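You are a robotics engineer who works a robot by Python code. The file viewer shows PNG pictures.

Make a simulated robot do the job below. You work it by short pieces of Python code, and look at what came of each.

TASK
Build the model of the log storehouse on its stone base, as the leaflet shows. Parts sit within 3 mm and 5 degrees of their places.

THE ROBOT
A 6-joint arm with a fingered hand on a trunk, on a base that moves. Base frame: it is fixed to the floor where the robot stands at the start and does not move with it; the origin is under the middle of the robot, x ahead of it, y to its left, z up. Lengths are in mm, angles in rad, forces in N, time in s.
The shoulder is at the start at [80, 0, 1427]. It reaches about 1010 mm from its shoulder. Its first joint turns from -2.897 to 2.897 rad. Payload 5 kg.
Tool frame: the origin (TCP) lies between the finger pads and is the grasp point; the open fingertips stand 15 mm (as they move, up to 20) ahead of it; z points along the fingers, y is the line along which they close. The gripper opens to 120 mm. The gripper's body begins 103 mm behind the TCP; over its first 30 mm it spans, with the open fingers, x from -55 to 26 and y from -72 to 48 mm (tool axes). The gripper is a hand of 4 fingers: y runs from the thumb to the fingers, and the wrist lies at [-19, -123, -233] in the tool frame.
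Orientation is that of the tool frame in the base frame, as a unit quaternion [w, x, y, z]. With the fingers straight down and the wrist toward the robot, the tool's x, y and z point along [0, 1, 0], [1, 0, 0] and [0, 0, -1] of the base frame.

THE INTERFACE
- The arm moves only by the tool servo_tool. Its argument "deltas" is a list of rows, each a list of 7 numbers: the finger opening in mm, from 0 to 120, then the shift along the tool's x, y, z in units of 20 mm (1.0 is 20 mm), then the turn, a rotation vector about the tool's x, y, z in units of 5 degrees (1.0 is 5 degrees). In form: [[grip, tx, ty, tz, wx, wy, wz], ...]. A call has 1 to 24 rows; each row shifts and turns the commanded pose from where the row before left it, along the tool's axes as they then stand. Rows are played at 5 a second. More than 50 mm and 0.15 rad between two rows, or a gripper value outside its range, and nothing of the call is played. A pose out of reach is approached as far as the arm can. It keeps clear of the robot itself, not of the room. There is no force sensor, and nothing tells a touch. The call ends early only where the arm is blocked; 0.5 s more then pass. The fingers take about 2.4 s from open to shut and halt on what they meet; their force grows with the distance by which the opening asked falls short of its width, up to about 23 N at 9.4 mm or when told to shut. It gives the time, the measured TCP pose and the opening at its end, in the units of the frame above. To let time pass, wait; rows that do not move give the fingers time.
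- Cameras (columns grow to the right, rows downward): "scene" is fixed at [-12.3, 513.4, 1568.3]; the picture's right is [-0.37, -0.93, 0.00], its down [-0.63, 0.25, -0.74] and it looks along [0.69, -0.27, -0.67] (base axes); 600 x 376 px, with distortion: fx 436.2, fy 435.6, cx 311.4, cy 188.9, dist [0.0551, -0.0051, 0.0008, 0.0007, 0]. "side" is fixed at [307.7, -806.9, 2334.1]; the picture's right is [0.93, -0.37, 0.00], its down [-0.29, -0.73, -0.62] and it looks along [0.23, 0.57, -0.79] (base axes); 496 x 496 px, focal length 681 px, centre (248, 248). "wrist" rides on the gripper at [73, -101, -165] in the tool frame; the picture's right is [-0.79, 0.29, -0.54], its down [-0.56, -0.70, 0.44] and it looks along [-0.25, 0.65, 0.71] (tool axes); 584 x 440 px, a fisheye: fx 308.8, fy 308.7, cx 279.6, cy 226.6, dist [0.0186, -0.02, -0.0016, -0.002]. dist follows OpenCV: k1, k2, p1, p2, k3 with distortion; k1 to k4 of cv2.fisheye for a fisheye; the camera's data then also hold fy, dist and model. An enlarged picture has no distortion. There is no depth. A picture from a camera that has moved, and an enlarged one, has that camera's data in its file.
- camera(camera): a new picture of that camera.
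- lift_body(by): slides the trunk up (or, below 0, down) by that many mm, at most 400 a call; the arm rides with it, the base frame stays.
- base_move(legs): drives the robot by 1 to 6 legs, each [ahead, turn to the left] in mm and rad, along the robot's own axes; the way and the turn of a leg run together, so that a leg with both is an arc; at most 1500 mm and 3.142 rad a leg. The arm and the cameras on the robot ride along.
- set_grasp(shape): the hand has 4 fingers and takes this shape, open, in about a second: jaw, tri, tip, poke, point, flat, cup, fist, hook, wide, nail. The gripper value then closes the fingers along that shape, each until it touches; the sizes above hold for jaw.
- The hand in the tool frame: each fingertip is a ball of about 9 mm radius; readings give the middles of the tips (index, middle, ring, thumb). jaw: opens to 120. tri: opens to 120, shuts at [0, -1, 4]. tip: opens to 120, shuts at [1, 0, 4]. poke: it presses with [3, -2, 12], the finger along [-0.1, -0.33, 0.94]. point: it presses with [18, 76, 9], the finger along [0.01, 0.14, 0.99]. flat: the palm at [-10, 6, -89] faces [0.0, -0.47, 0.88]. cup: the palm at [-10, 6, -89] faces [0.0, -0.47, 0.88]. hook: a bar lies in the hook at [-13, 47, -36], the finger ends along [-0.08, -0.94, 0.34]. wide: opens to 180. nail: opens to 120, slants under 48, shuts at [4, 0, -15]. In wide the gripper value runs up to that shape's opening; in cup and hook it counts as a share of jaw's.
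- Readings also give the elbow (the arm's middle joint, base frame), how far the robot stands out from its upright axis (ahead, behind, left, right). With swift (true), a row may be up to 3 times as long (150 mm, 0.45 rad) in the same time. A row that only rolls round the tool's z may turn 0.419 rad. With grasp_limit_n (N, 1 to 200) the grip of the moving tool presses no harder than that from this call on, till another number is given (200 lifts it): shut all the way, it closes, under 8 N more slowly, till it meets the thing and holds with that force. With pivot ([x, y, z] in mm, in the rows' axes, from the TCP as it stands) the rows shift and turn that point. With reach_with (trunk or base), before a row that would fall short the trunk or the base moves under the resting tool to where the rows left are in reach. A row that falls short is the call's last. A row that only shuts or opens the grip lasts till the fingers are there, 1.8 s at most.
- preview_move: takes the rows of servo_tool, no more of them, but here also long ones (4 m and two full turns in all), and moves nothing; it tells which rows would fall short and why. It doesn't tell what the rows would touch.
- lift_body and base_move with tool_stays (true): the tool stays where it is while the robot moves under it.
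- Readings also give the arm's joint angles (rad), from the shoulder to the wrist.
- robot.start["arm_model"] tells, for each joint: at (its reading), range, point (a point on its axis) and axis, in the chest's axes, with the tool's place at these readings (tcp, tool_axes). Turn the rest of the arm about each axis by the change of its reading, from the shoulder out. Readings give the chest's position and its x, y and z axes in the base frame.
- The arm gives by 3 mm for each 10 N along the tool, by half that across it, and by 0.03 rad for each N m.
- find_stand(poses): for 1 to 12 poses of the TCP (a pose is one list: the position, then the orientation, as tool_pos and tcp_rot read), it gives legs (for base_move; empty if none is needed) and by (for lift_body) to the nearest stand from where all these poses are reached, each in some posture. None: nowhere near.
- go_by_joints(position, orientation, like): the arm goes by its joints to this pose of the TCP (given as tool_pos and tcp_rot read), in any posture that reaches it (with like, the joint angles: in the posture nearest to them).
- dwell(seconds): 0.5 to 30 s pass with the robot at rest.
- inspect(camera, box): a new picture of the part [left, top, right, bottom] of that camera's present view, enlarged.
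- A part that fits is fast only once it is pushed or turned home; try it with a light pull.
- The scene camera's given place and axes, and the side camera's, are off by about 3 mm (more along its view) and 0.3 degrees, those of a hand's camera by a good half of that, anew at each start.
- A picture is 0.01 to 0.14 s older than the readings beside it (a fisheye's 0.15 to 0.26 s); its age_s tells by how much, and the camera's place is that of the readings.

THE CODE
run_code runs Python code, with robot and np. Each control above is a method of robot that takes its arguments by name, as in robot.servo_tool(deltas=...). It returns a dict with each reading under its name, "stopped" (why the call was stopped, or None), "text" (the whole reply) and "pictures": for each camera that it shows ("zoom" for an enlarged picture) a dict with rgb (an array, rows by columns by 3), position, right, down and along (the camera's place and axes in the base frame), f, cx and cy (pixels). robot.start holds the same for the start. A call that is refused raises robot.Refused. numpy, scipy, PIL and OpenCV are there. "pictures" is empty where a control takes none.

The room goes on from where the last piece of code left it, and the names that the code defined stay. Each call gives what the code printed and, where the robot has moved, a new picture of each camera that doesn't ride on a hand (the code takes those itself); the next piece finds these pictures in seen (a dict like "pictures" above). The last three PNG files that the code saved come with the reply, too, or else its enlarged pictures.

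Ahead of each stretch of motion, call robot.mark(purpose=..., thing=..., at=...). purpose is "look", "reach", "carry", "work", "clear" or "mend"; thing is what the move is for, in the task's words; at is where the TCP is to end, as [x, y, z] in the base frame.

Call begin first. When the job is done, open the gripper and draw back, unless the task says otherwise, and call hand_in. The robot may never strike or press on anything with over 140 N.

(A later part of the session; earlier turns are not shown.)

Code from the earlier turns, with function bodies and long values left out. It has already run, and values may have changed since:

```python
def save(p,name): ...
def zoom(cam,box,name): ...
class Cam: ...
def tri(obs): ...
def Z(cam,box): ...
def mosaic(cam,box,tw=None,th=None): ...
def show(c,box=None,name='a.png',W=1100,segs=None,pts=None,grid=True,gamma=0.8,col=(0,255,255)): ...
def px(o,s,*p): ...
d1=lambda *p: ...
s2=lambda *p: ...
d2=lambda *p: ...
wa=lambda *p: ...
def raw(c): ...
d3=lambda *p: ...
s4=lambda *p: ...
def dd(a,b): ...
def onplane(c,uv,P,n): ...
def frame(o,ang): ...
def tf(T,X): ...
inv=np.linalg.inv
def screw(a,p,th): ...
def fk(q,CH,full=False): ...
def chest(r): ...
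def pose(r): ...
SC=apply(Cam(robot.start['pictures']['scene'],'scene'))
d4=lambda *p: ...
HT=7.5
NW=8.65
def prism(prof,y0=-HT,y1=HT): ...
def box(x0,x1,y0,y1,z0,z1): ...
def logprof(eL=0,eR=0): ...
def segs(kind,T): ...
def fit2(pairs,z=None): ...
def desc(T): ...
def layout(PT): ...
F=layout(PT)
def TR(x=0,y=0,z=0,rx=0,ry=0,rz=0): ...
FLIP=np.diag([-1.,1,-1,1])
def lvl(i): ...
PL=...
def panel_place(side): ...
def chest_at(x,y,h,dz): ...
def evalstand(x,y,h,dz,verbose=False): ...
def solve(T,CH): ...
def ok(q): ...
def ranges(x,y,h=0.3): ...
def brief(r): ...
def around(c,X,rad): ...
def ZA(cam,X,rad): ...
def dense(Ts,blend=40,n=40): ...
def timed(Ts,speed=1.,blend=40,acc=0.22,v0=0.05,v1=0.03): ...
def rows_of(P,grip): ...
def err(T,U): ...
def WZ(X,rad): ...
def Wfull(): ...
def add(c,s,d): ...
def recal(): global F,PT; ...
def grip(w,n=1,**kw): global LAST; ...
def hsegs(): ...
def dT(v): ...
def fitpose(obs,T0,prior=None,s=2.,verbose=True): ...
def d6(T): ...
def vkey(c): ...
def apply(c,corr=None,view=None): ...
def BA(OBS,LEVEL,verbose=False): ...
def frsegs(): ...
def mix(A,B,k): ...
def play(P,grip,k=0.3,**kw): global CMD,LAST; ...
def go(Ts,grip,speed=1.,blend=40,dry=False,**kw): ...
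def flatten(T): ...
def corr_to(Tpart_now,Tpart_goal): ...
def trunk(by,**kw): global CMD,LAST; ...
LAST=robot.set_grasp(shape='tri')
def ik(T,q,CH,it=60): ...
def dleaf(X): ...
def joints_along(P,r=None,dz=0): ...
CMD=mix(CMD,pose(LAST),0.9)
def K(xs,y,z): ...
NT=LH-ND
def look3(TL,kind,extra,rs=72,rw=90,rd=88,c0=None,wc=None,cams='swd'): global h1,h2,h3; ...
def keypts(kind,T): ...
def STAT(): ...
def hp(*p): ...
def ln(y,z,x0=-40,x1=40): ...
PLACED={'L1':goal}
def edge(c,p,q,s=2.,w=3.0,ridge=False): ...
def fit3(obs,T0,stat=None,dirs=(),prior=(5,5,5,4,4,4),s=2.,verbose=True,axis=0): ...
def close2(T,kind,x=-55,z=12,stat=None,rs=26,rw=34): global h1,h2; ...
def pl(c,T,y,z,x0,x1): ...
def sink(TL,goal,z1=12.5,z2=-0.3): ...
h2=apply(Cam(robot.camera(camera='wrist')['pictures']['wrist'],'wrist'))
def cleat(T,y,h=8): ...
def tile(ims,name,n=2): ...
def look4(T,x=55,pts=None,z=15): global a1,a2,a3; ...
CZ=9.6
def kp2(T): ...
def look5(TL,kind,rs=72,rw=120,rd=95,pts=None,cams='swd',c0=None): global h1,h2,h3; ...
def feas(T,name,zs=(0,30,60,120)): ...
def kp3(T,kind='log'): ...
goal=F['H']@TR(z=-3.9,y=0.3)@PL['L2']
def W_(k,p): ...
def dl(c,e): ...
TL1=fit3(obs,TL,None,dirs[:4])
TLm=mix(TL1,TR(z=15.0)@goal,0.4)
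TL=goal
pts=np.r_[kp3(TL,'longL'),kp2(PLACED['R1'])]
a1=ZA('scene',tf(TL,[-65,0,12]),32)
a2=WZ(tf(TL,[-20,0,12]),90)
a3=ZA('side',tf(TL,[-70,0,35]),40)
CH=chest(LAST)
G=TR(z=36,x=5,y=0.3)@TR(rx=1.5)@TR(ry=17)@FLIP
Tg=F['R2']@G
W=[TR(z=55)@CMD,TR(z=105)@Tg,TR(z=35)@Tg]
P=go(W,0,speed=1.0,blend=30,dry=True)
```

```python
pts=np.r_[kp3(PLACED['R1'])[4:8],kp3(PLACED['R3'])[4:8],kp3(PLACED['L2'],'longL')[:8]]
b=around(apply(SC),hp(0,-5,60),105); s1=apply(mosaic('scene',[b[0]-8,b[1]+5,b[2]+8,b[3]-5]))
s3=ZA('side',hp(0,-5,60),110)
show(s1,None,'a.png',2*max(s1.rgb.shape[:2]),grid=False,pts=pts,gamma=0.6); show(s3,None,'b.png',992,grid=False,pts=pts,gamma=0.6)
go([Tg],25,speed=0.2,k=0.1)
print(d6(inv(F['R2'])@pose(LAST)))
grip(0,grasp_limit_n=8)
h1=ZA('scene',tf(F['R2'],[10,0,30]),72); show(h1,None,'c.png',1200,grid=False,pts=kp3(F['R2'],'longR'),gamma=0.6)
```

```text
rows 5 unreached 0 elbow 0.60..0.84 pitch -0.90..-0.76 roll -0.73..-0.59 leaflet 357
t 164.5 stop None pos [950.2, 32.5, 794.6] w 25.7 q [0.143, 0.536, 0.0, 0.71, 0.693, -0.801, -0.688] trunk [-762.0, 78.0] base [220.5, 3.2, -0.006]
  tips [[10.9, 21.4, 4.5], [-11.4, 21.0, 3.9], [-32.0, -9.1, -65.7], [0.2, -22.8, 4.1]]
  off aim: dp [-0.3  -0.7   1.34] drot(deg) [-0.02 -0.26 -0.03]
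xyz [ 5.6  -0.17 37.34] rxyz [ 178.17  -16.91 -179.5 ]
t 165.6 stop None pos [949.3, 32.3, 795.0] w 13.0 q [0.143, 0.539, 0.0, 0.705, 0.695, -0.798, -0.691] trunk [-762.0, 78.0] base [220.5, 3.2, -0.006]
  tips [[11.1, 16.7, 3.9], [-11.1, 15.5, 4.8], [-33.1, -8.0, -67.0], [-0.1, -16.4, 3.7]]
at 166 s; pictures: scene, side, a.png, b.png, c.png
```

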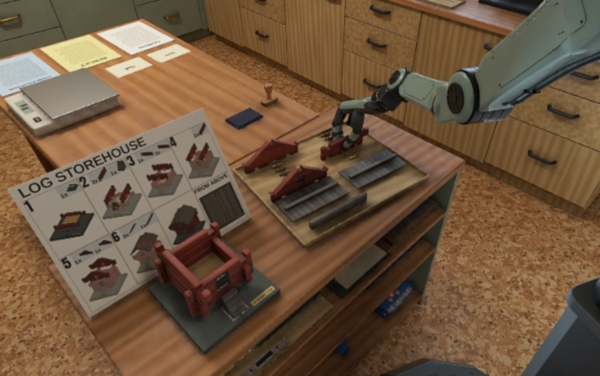

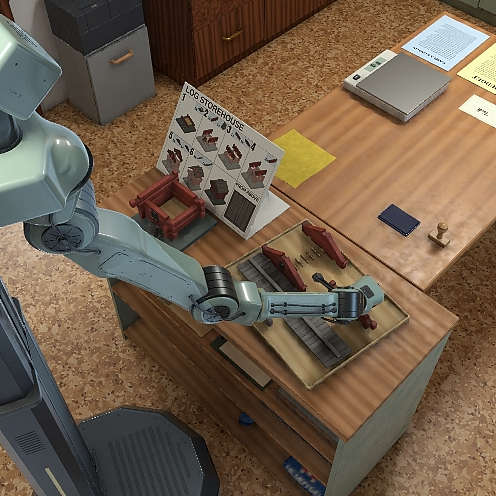

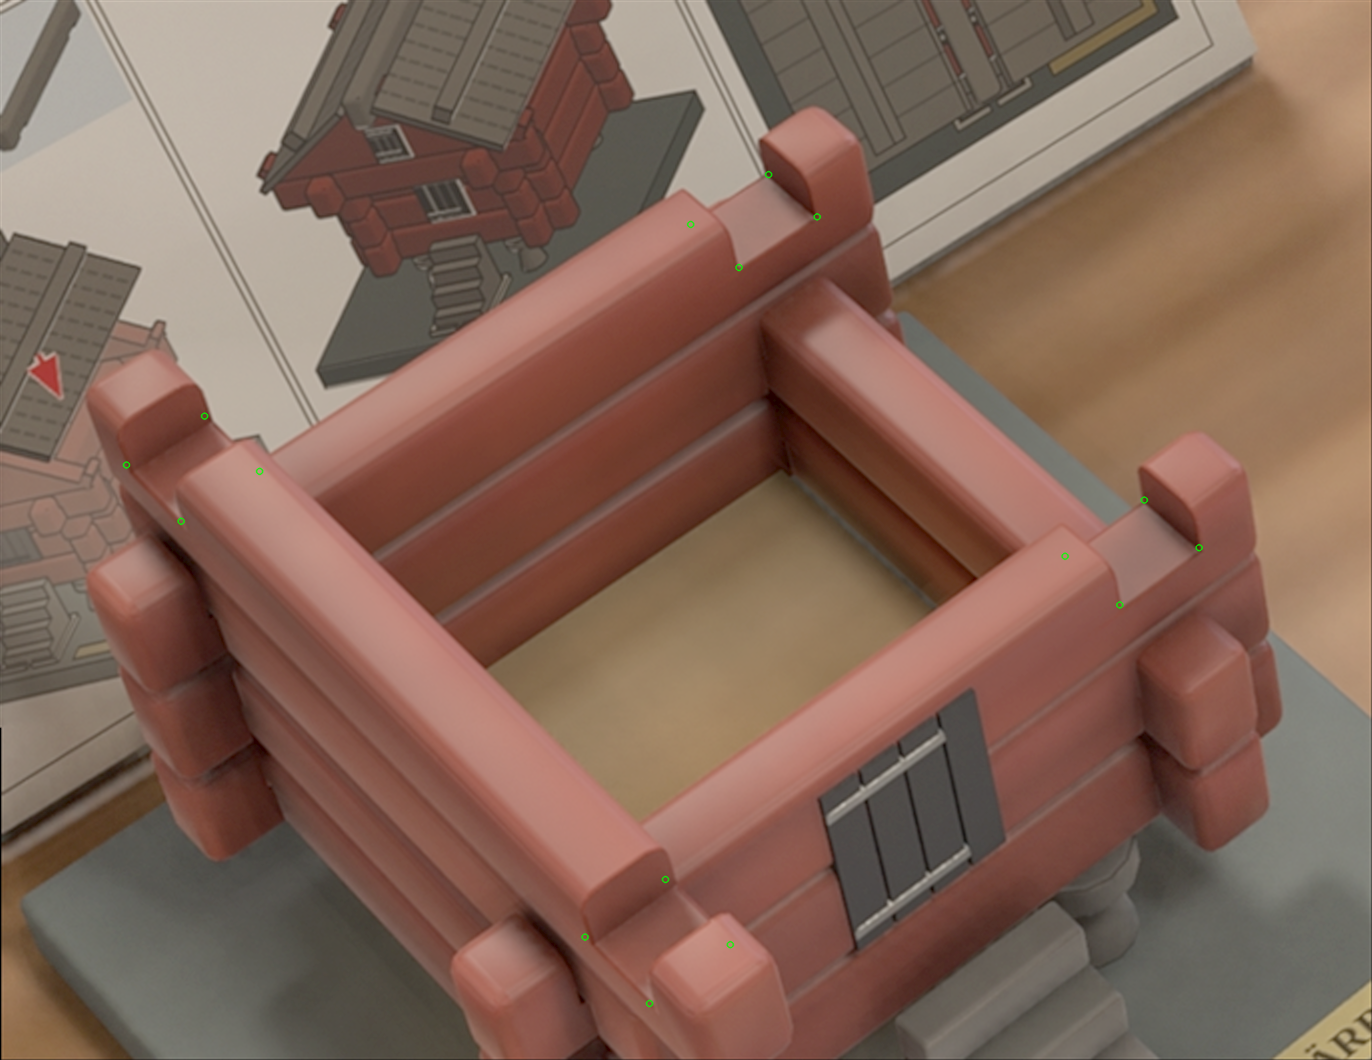

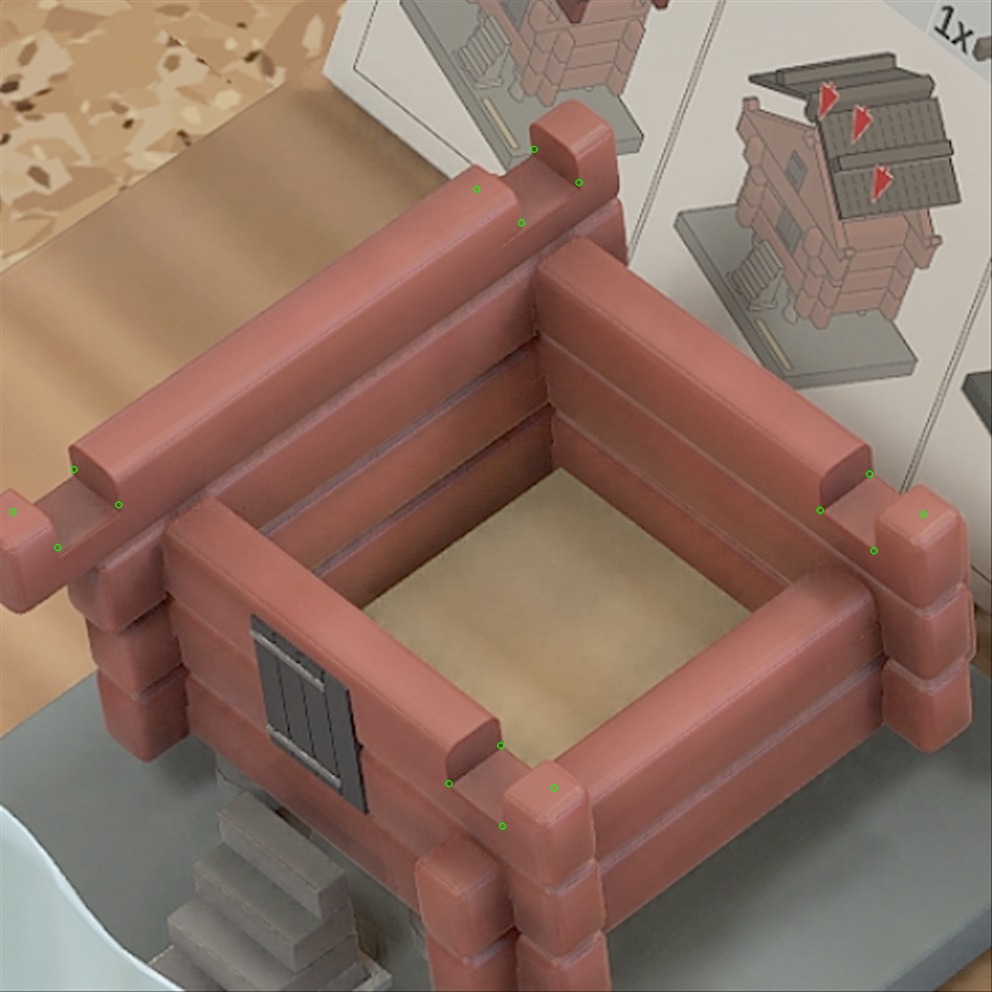

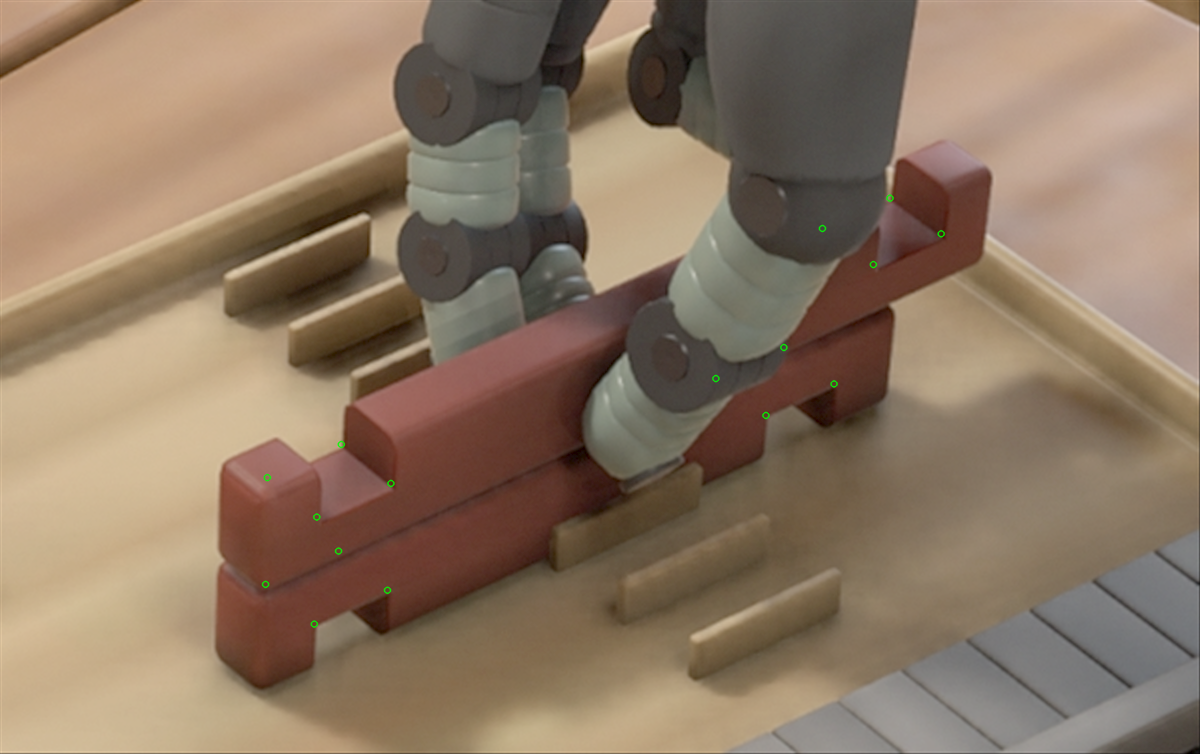

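```python
TL=F['R2']@TR(y=-0.1,rx=0.9)
INH=inv(CMD)@TL; HELD=('longR',INH); print(d6(INH))
goal=F['H']@TR(z=-3.9,y=0.3,x=0.3)@PL['R2']; Tp=goal@inv(INH); print(d6(Tp))
Tm=mix(TR(z=135)@CMD,TR(z=52)@Tp,0.8); Tm[:3,:3]=Tp[:3,:3]
W=[TR(z=135)@CMD,Tm,TR(z=52)@Tp,TR(z=31)@Tp]
P=go(W,0,speed=0.9,blend=45,dry=True)
for T in P: print(tf(T@INH,[0,0,-2.7]).round(0),end=' ')
Q=joints_along(P); print(Q[:,[0,1,3,4,5,6]].round(2))
```

```text
xyz [-5.71 -1.31 36.01] rxyz [179.37  16.99 180.  ]
xyz [621.1  460.49 880.89] rxyz [179.35 -16.99  23.94]
rows 22 unreached 0 elbow 0.60..1.76 pitch -1.94..-0.76 roll -0.73..2.34 leaflet 58
[949.  38. 755.] [949.  38. 763.] [949.  38. 781.] [949.  38. 809.] [949.  38. 847.] [939.  52. 883.] [917.  81. 890.] [894. 111. 890.] [872. 140. 891.] [850. 170. 891.] [828. 199. 891.] [806. 228. 892.] [783. 258. 892.] [761. 287. 892.] [739. 316. 893.] [716. 345. 893.] [692. 377. 893.] [671. 404. 893.] [653. 427. 894.] [639. 445. 892.] [630. 458. 886.] [626. 463. 878.] [625. 463. 873.] rows 22 unreached 0 elbow 0.60..1.76 pitch -1.94..-0.76 roll -0.73..2.34 leaflet 58
[[ 0.14  0.59  0.6   0.72 -0.76 -0.73]
 [ 0.14  0.57  0.67  0.69 -0.8  -0.68]
 [ 0.14  0.53  0.79  0.64 -0.87 -0.61]
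 [ 0.14  0.5   0.93  0.59 -0.96 -0.53]
 [ 0.14  0.48  1.08  0.55 -1.06 -0.45]
 [ 0.11  0.42  1.29  0.47 -1.15 -0.29]
 [ 0.03  0.32  1.46  0.34 -1.14 -0.06]
 [-0.06  0.23  1.58  0.19 -1.12  0.18]
 [-0.17  0.17  1.67  0.03 -1.12  0.43]
 [-0.29  0.12  1.73 -0.15 -1.15  0.68]
 [-0.42  0.1   1.76 -0.31 -1.22  0.93]
 [-0.55  0.1   1.76 -0.46 -1.31  1.16]
 [-0.67  0.12  1.74 -0.57 -1.43  1.37]
 [-0.78  0.16  1.69 -0.65 -1.55  1.56]
 [-0.89  0.22  1.62 -0.7  -1.67  1.74]
 [-0.97  0.29  1.52 -0.73 -1.78  1.91]
 [-1.05  0.36  1.41 -0.72 -1.87  2.07]
 [-1.11  0.41  1.33 -0.71 -1.92  2.16]
 [-1.16  0.45  1.28 -0.7  -1.93  2.22]
 [-1.19  0.48  1.22 -0.69 -1.94  2.26]
 [-1.22  0.51  1.16 -0.68 -1.92  2.3 ]
 [-1.22  0.52  1.12 -0.67 -1.91  2.33]
 [-1.23  0.52  1.1  -0.67 -1.89  2.34]]
at 166 s; pictures: none, as the robot has not moved
```

```python
r=robot.preview_move(deltas=rows_of(P,0)); print(r['text']); print(robot.start['arm_model']['range'])
```

```text
every row is in reach
fingertips at the last pose, as now bent (base frame): [[638.0, 450.0, 911.0], [619.0, 443.0, 904.0], [571.0, 448.0, 965.0], [615.0, 475.0, 909.0]]
[[-2.86234, 2.86234], [-1.15192, 2.16421], [0.0, 0.0], [0.03491, 2.56563], [-2.86234, 2.86234], [-2.00713, 2.00713], [-3.00197, 3.00197]]
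at 166 s; pictures: scene, side
```

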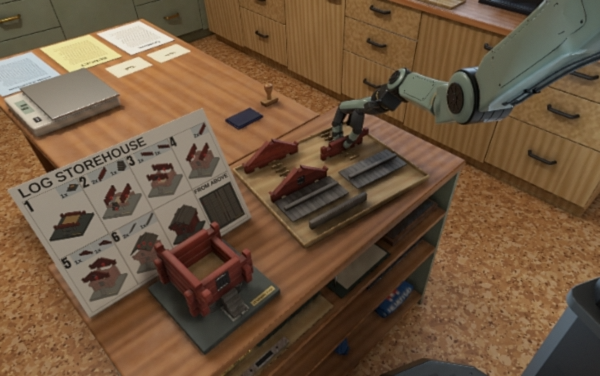

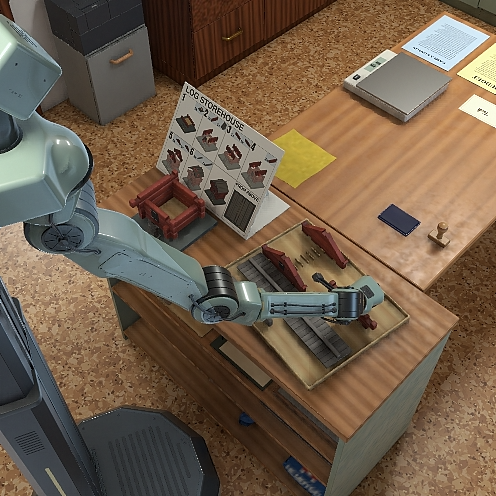

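```python
robot.mark(purpose='carry',thing='right long log',at=[float(v) for v in Tp[:3,3]])
play(P,0,k=0.1)
TL=CMD@INH
look5(TL,'longR',rs=85,rd=105,pts=kp3(TL,'longR'),c0=tf(TL,[10,0,10]))
```

```text
t 170.5 stop None pos [622.2, 459.2, 912.5] w 12.4 q [-1.237, 0.508, 0.0, 1.122, -0.674, -1.906, 2.346] trunk [-762.0, 78.0] base [220.5, 3.2, -0.006]
  tips [[11.1, 15.3, 5.4], [-11.1, 15.5, 4.8], [-32.6, -4.9, -77.6], [-0.9, -15.4, 3.5]]
  off aim: dp [ 1.1  -1.29  0.61] drot(deg) [-0.17  0.03  0.19]
at 171 s; pictures: scene, side, a.png, b.png, c.png
```

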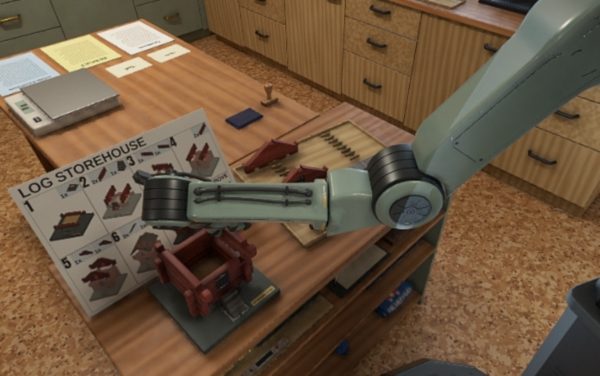

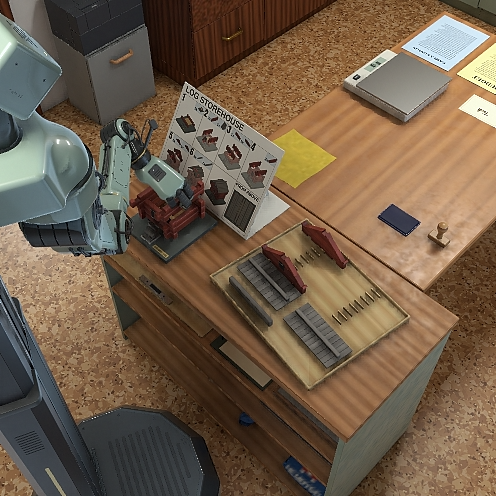

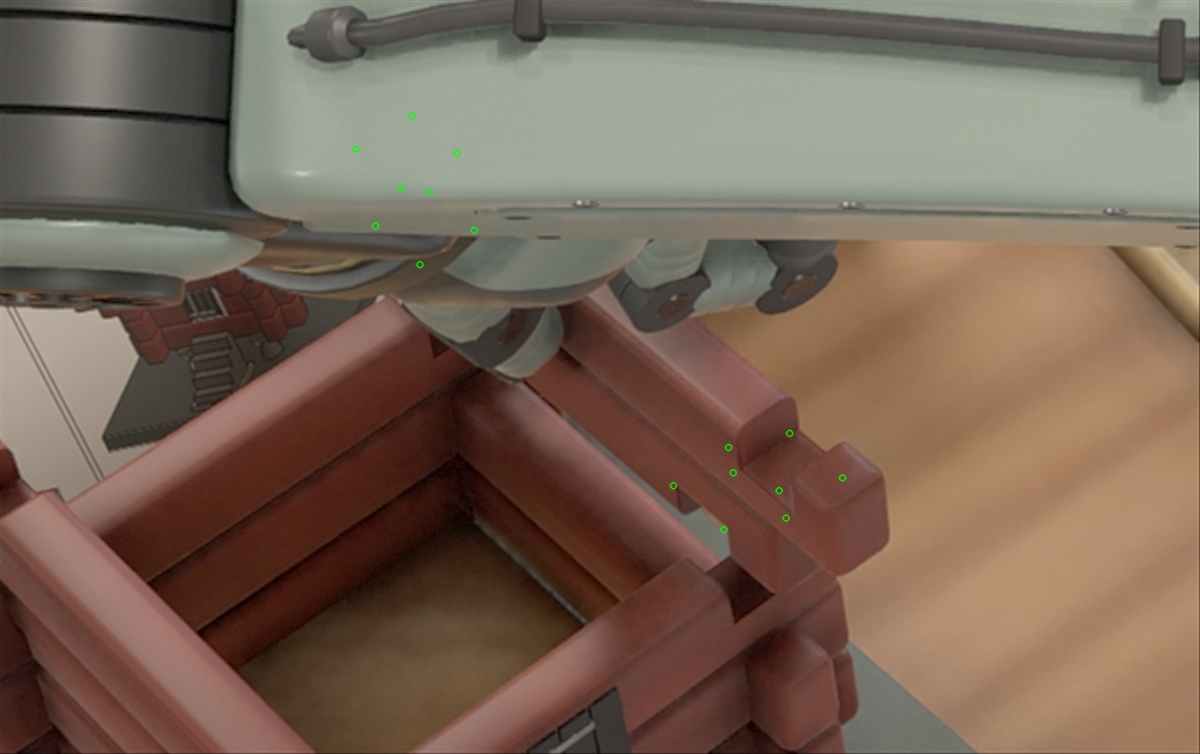

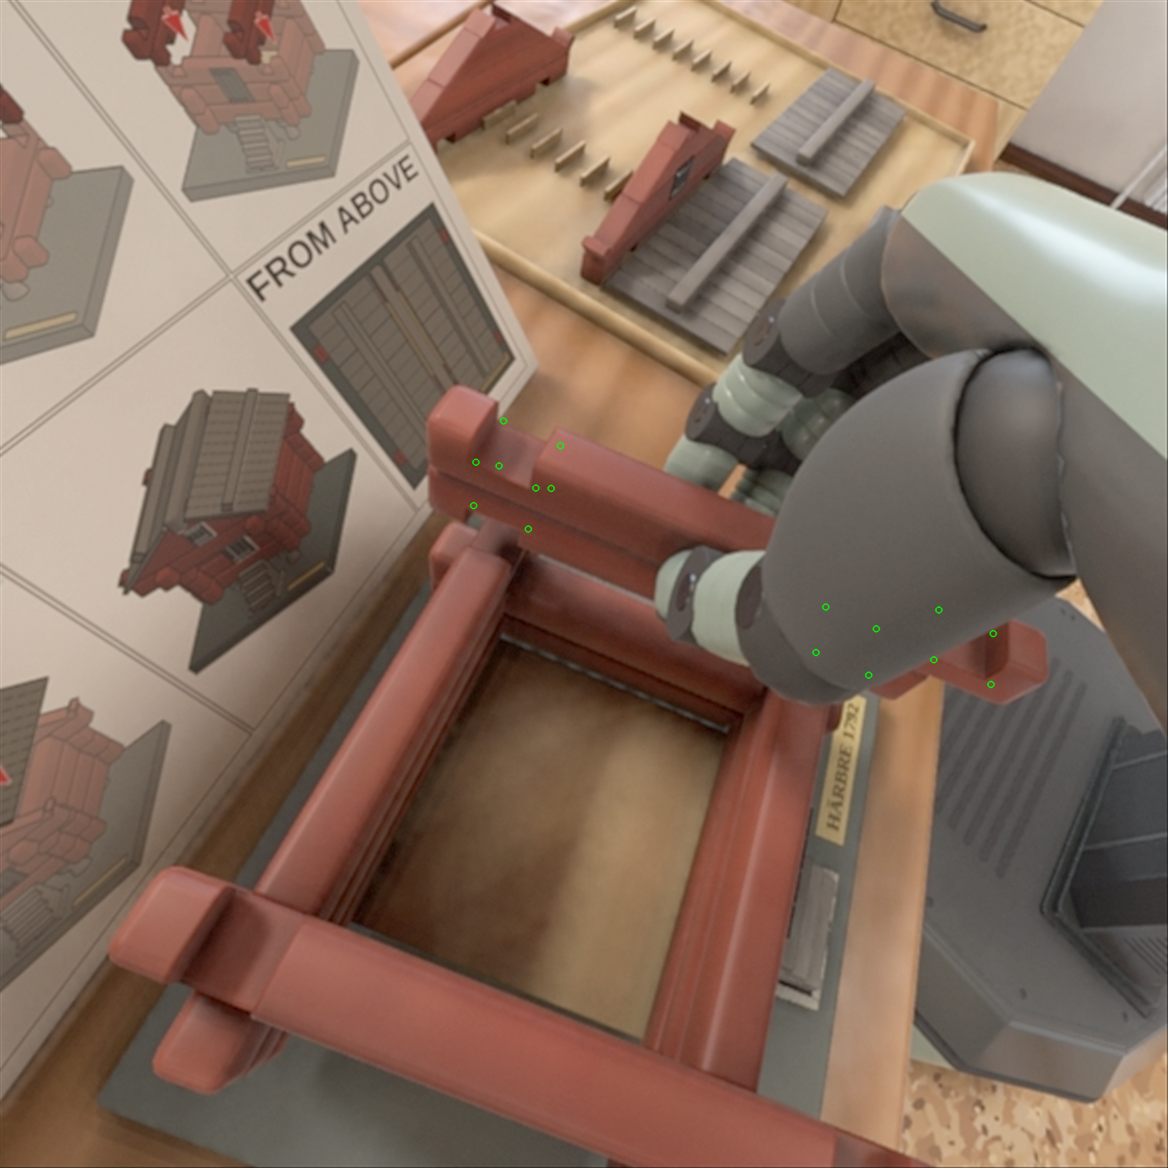

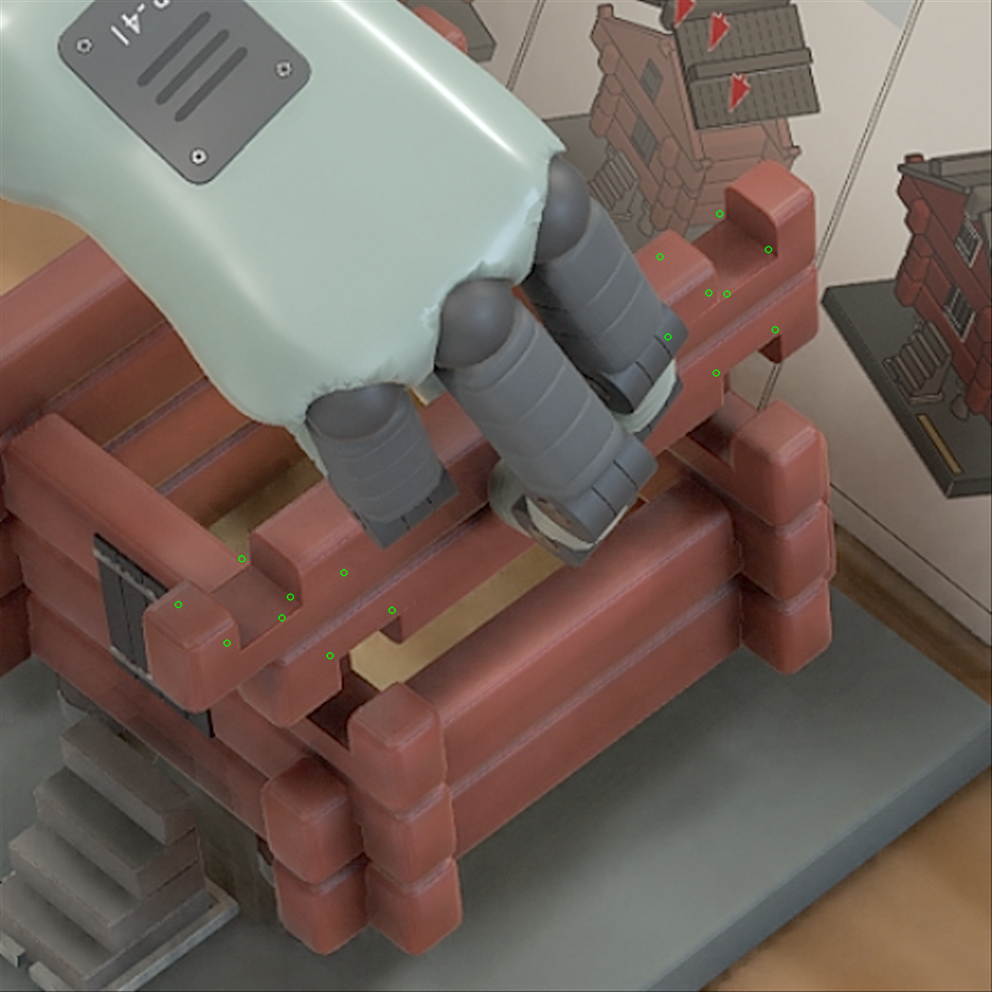

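```python
def lookR2(TL):
    global a1,a2,a3
    pts=np.r_[kp3(TL,'longR'),kp3(PLACED['R1'])[4:8],kp3(PLACED['R3'])[4:8]]
    a1=ZA('scene',tf(TL,[65,0,12]),32); a2=ZA('side',tf(TL,[-55,0,12]),42); a3=ZA('side',tf(TL,[65,0,12]),42)
    show(a1,None,'a.png',1200,grid=False,pts=pts,gamma=0.55); show(a2,None,'b.png',992,grid=False,pts=pts,gamma=0.55); show(a3,None,'c.png',992,grid=False,pts=pts,gamma=0.55)
lookR2(TL)
```

```text
at 171 s; pictures: a.png, b.png, c.png
```

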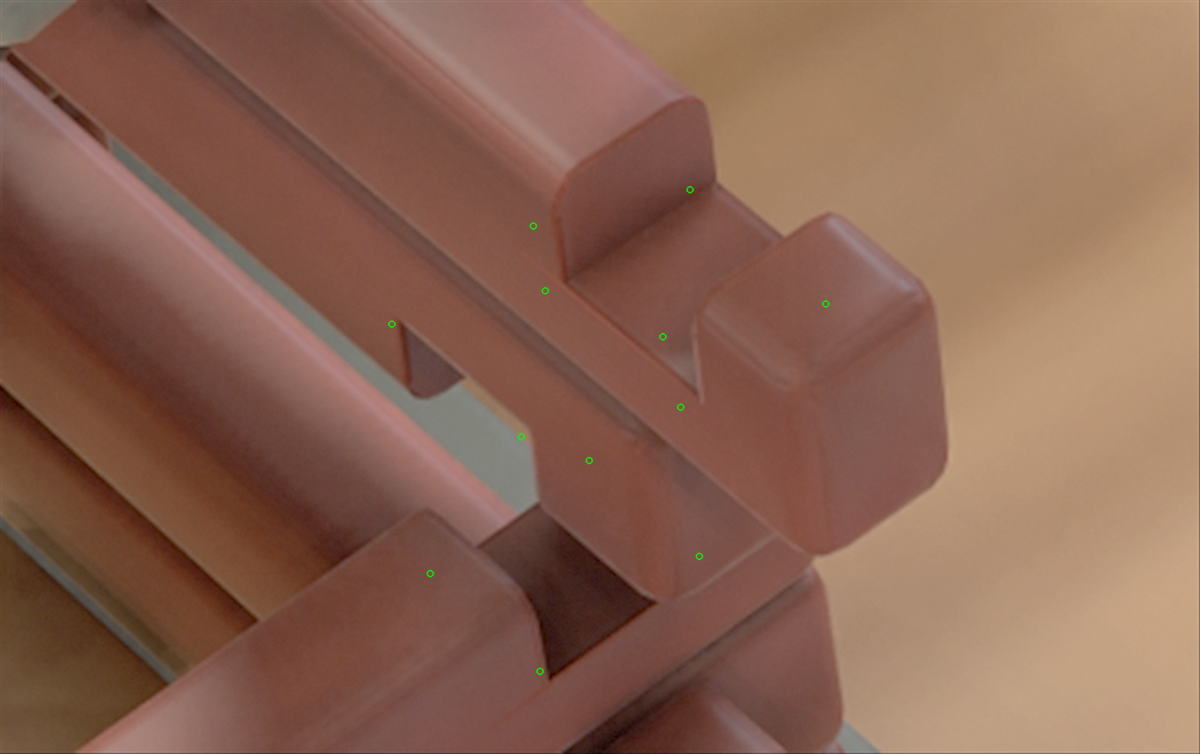

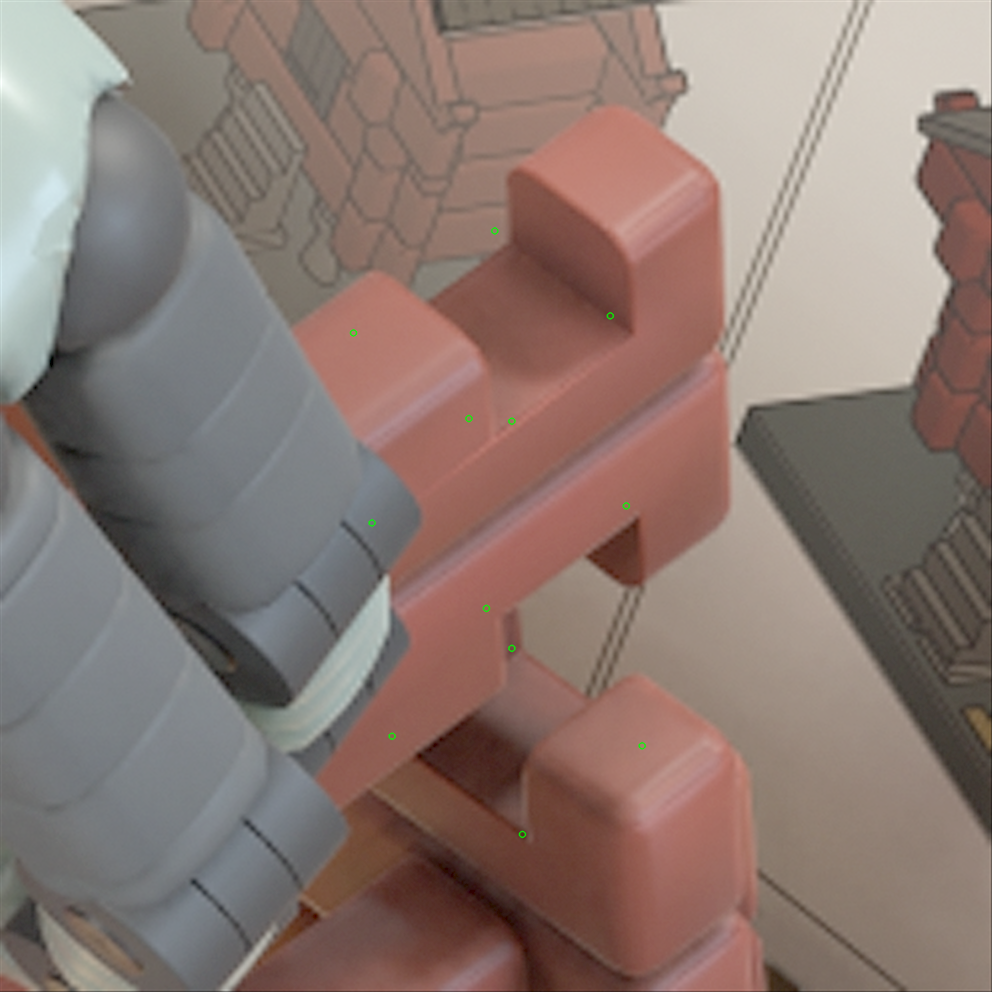

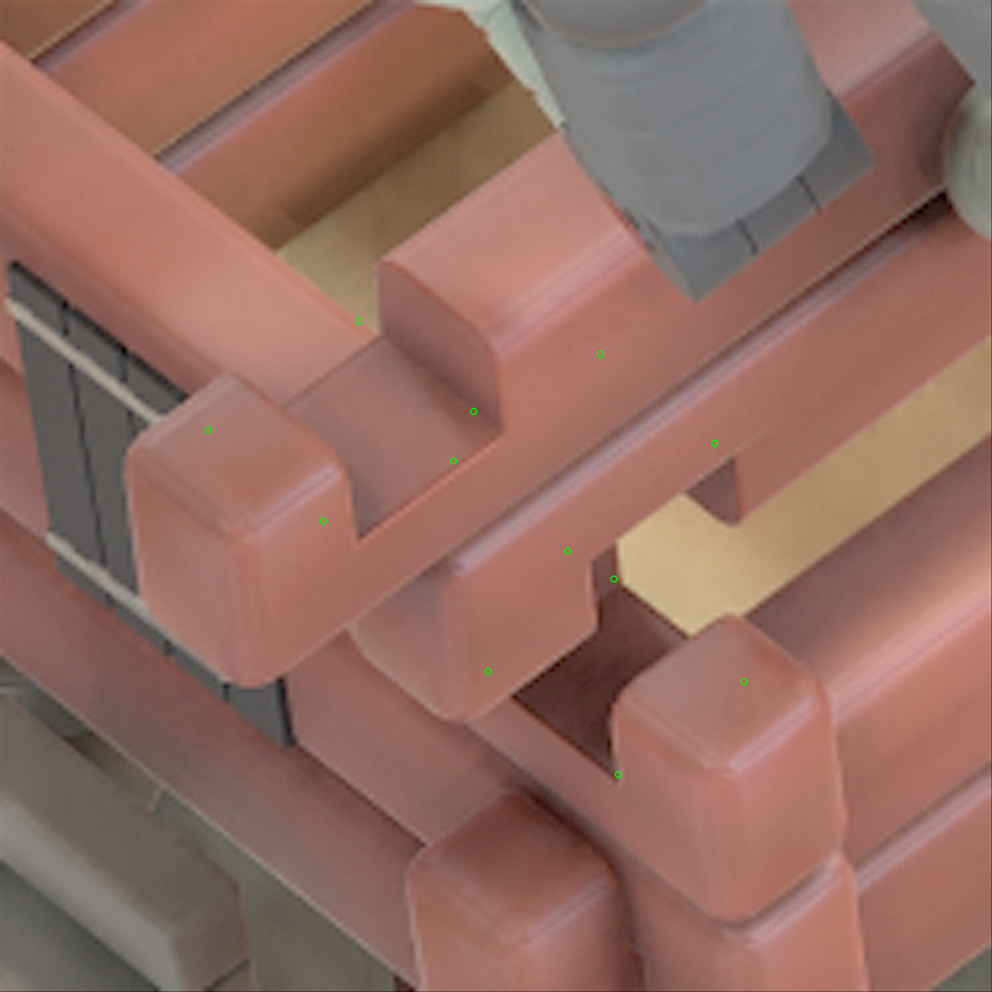

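```python
obs=[(a1,[([80-NW,-HT,NT],(567,282)),([80-NW,HT,NT],(716,181)),([80+NW,-HT,NT],(701,400)),([55-NW,-HT,CZ],(400,320)),([55+NW,-HT,CZ],(531,432))]),
 (a2,[([-55-NW,HT,NT],(632,331)),([-55-NW,-HT,NT],(514,246)),([-55+NW,HT,NT],(493,436)),([-55-NW,HT,CZ],(639,517)),([-55+NW,HT,CZ],(502,616))]),
 (a3,[([80-NW,HT,NT],(502,431)),([80-NW,-HT,NT],(383,336)),([80+NW,HT,NT],(358,541)),([55-NW,HT,CZ],(737,456)),([55+NW,HT,CZ],(590,563))])]
dirs=[(a1,edge(a1,(160,12),(760,520),w=5)),(a1,edge(a1,(125,152),(400,380),w=5)),(h2,edge(h2,(570,432),(760,512),w=4))]
TL1=fit3(obs,TL,None,dirs)
goal=F['H']@TR(z=-3.9,y=0.4,x=0.4)@PL['R2']
print(d6(inv(goal)@TL1), 'rear',tf(inv(goal)@TL1,[-55,0,0]),'front',tf(inv(goal)@TL1,[55,0,0]))
```

```text
edge scene offs [0.09 0.12] mad 0.03
  edge scene offs [-2.76  4.11] mad 0.07
  edge wrist offs [-0.71  0.66] mad 0.06
res [0.42 0.72 0.54 0.12 0.15 0.15 0.24 0.27 0.09 0.33 0.18 0.39 0.45 0.24 0.33 0.18 0.24 0.  ] 
 sd [0.14 0.22 0.19 0.43 0.1  0.07] view [ 0.   -0.   -0.   -0.    0.01  0.01]
xyz [-0.9   0.84 29.53] rxyz [-1.91  0.01  0.42] rear [-55.89   0.44  29.54] front [54.1   1.24 29.52]
at 171 s; pictures: none, as the robot has not moved
```

```python
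TL=TL1
P=[CMD]+[corr_to(TL,TR(z=z)@goal) for z in (27.5,24.5,21,17.5,15,14)]
play(P,0,k=0.0)
TL=TR(z=14)@goal
lookR2(TL)
```

```text
t 172.1 stop None pos [619.7, 461.4, 896.7] w 12.6 q [-1.25, 0.538, 0.0, 1.012, -0.677, -1.874, 2.396] trunk [-762.0, 78.0] base [220.5, 3.2, -0.006]
  tips [[11.2, 14.1, 4.1], [-11.2, 13.9, 5.3], [-32.6, -4.9, -77.6], [-0.9, -15.4, 3.5]]
  off aim: dp [ 0.17 -0.55  0.3 ] drot(deg) [0.15 0.03 0.24]
at 172 s; pictures: scene, side, a.png, b.png, c.png
```

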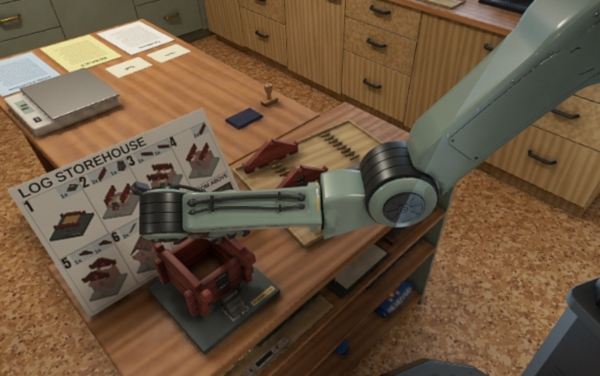

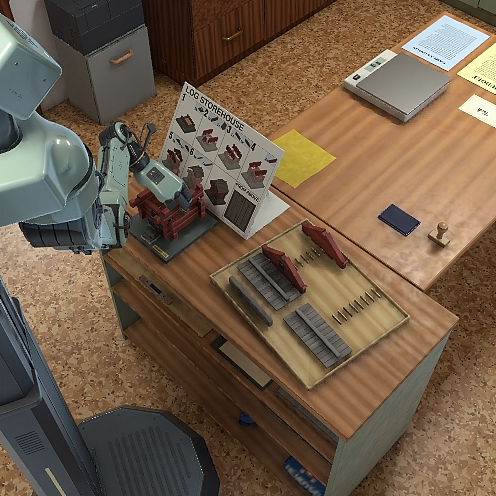

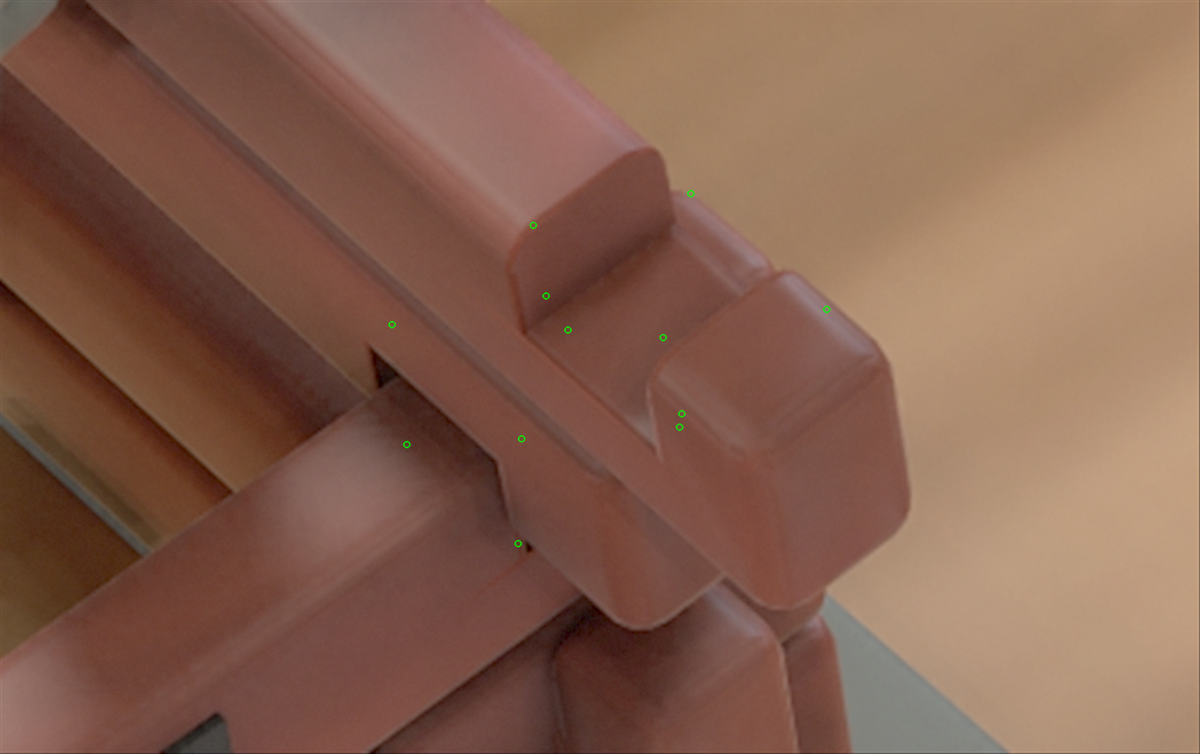

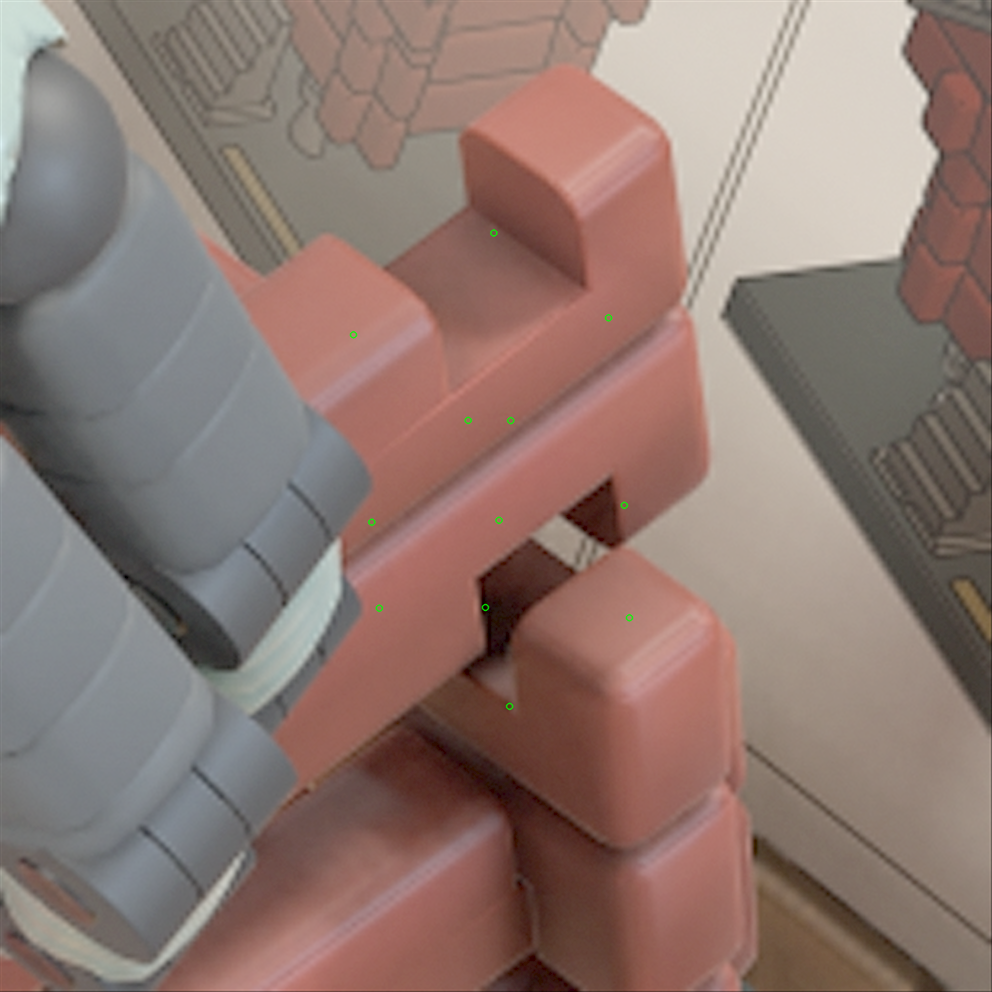

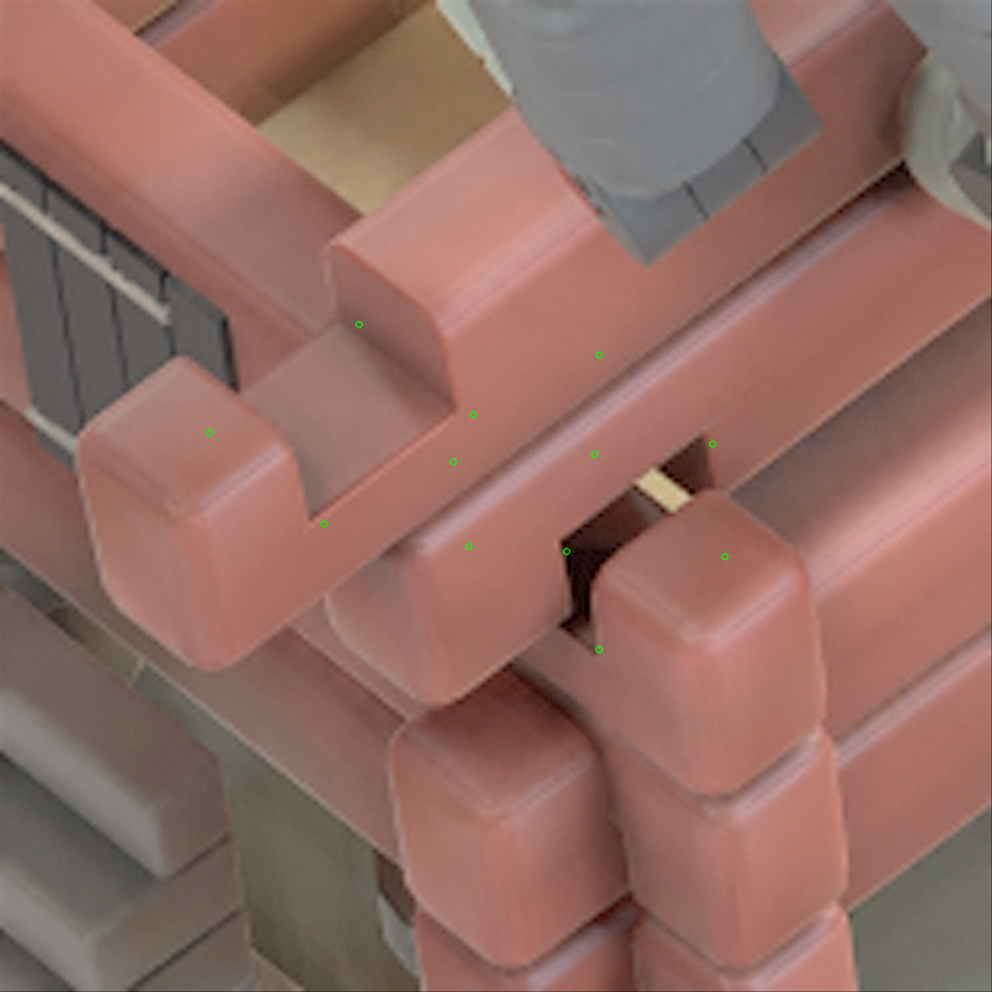

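```python
obs=[(a1,[([80-NW,-HT,NT],(526,332)),([80-NW,HT,NT],(675,227)),([80+NW,-HT,NT],(659,455)),([55-NW,-HT,CZ],(370,344)),([55+NW,-HT,CZ],(499,460))]),
 (a2,[([-55-NW,HT,NT],(586,287)),([-55-NW,-HT,NT],(470,207)),([-55+NW,HT,NT],(449,390)),([-55-NW,HT,CZ],(613,476)),([-55+NW,HT,CZ],(477,578))]),
 (a3,[([80-NW,HT,NT],(456,408)),([80-NW,-HT,NT],(340,320)),([80+NW,HT,NT],(310,521)),([55-NW,HT,CZ],(705,431)),([55+NW,HT,CZ],(560,541))])]
dirs=[(a1,edge(a1,(110,15),(700,555),w=6)),(a1,edge(a1,(10,70),(365,388),w=6)),(a1,edge(a1,(490,5),(640,142),w=5))]
TL1=fit3(obs,TL,None,dirs)
print(d6(inv(goal)@TL1), 'rear',tf(inv(goal)@TL1,[-55,0,-2.7]),'front',tf(inv(goal)@TL1,[55,0,-2.7]))
print('in hand now',d6(inv(CMD)@TL1),'\nbefore',d6(INH))
```

```text
edge scene offs [ 2.79 -3.9 ] mad 0.06
  edge scene offs [0.65 2.04] mad 0.03
  edge scene offs [-0.6  -2.02] mad 0.12
res [0.39 0.78 0.3  0.12 0.06 0.06 0.24 0.33 0.15 0.27 0.15 0.3  0.3  0.3  0.36 0.15 0.06 0.09] 
 sd [0.13 0.22 0.19 0.44 0.1  0.06] view [0. 0. 0. 0. 0. 0.]
xyz [-0.99 -1.68 14.1 ] rxyz [1.71 1.53 0.04] rear [-56.04  -1.64  12.87] front [53.92 -1.56  9.93]
in hand now xyz [-4.27 -2.24 37.88] rxyz [179.05  15.44 179.61] 
before xyz [-5.71 -1.31 36.01] rxyz [179.37  16.99 180.  ]
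at 172 s; pictures: none, as the robot has not moved
```

```python
TL=TL1
g2=goal@TR(y=-0.3,rx=0.4)
P=[CMD]+[corr_to(TL,TR(z=z)@g2) for z in (14,13,11,9,8)]
play(P,0,k=0.0)
TL=TR(z=8)@g2
lookR2(TL)
```

```text
t 173.4 stop None pos [620.6, 458.6, 889.6] w 12.5 q [-1.236, 0.538, 0.0, 1.011, -0.653, -1.869, 2.382] trunk [-762.0, 78.0] base [220.5, 3.2, -0.006]
  tips [[11.2, 14.1, 4.1], [-11.2, 13.9, 5.3], [-32.6, -4.9, -77.6], [-0.9, -15.4, 3.5]]
  off aim: dp [ 0.15 -1.31 -0.85] drot(deg) [-0.39 -0.22  0.04]
at 173 s; pictures: scene, side, a.png, b.png, c.png
```

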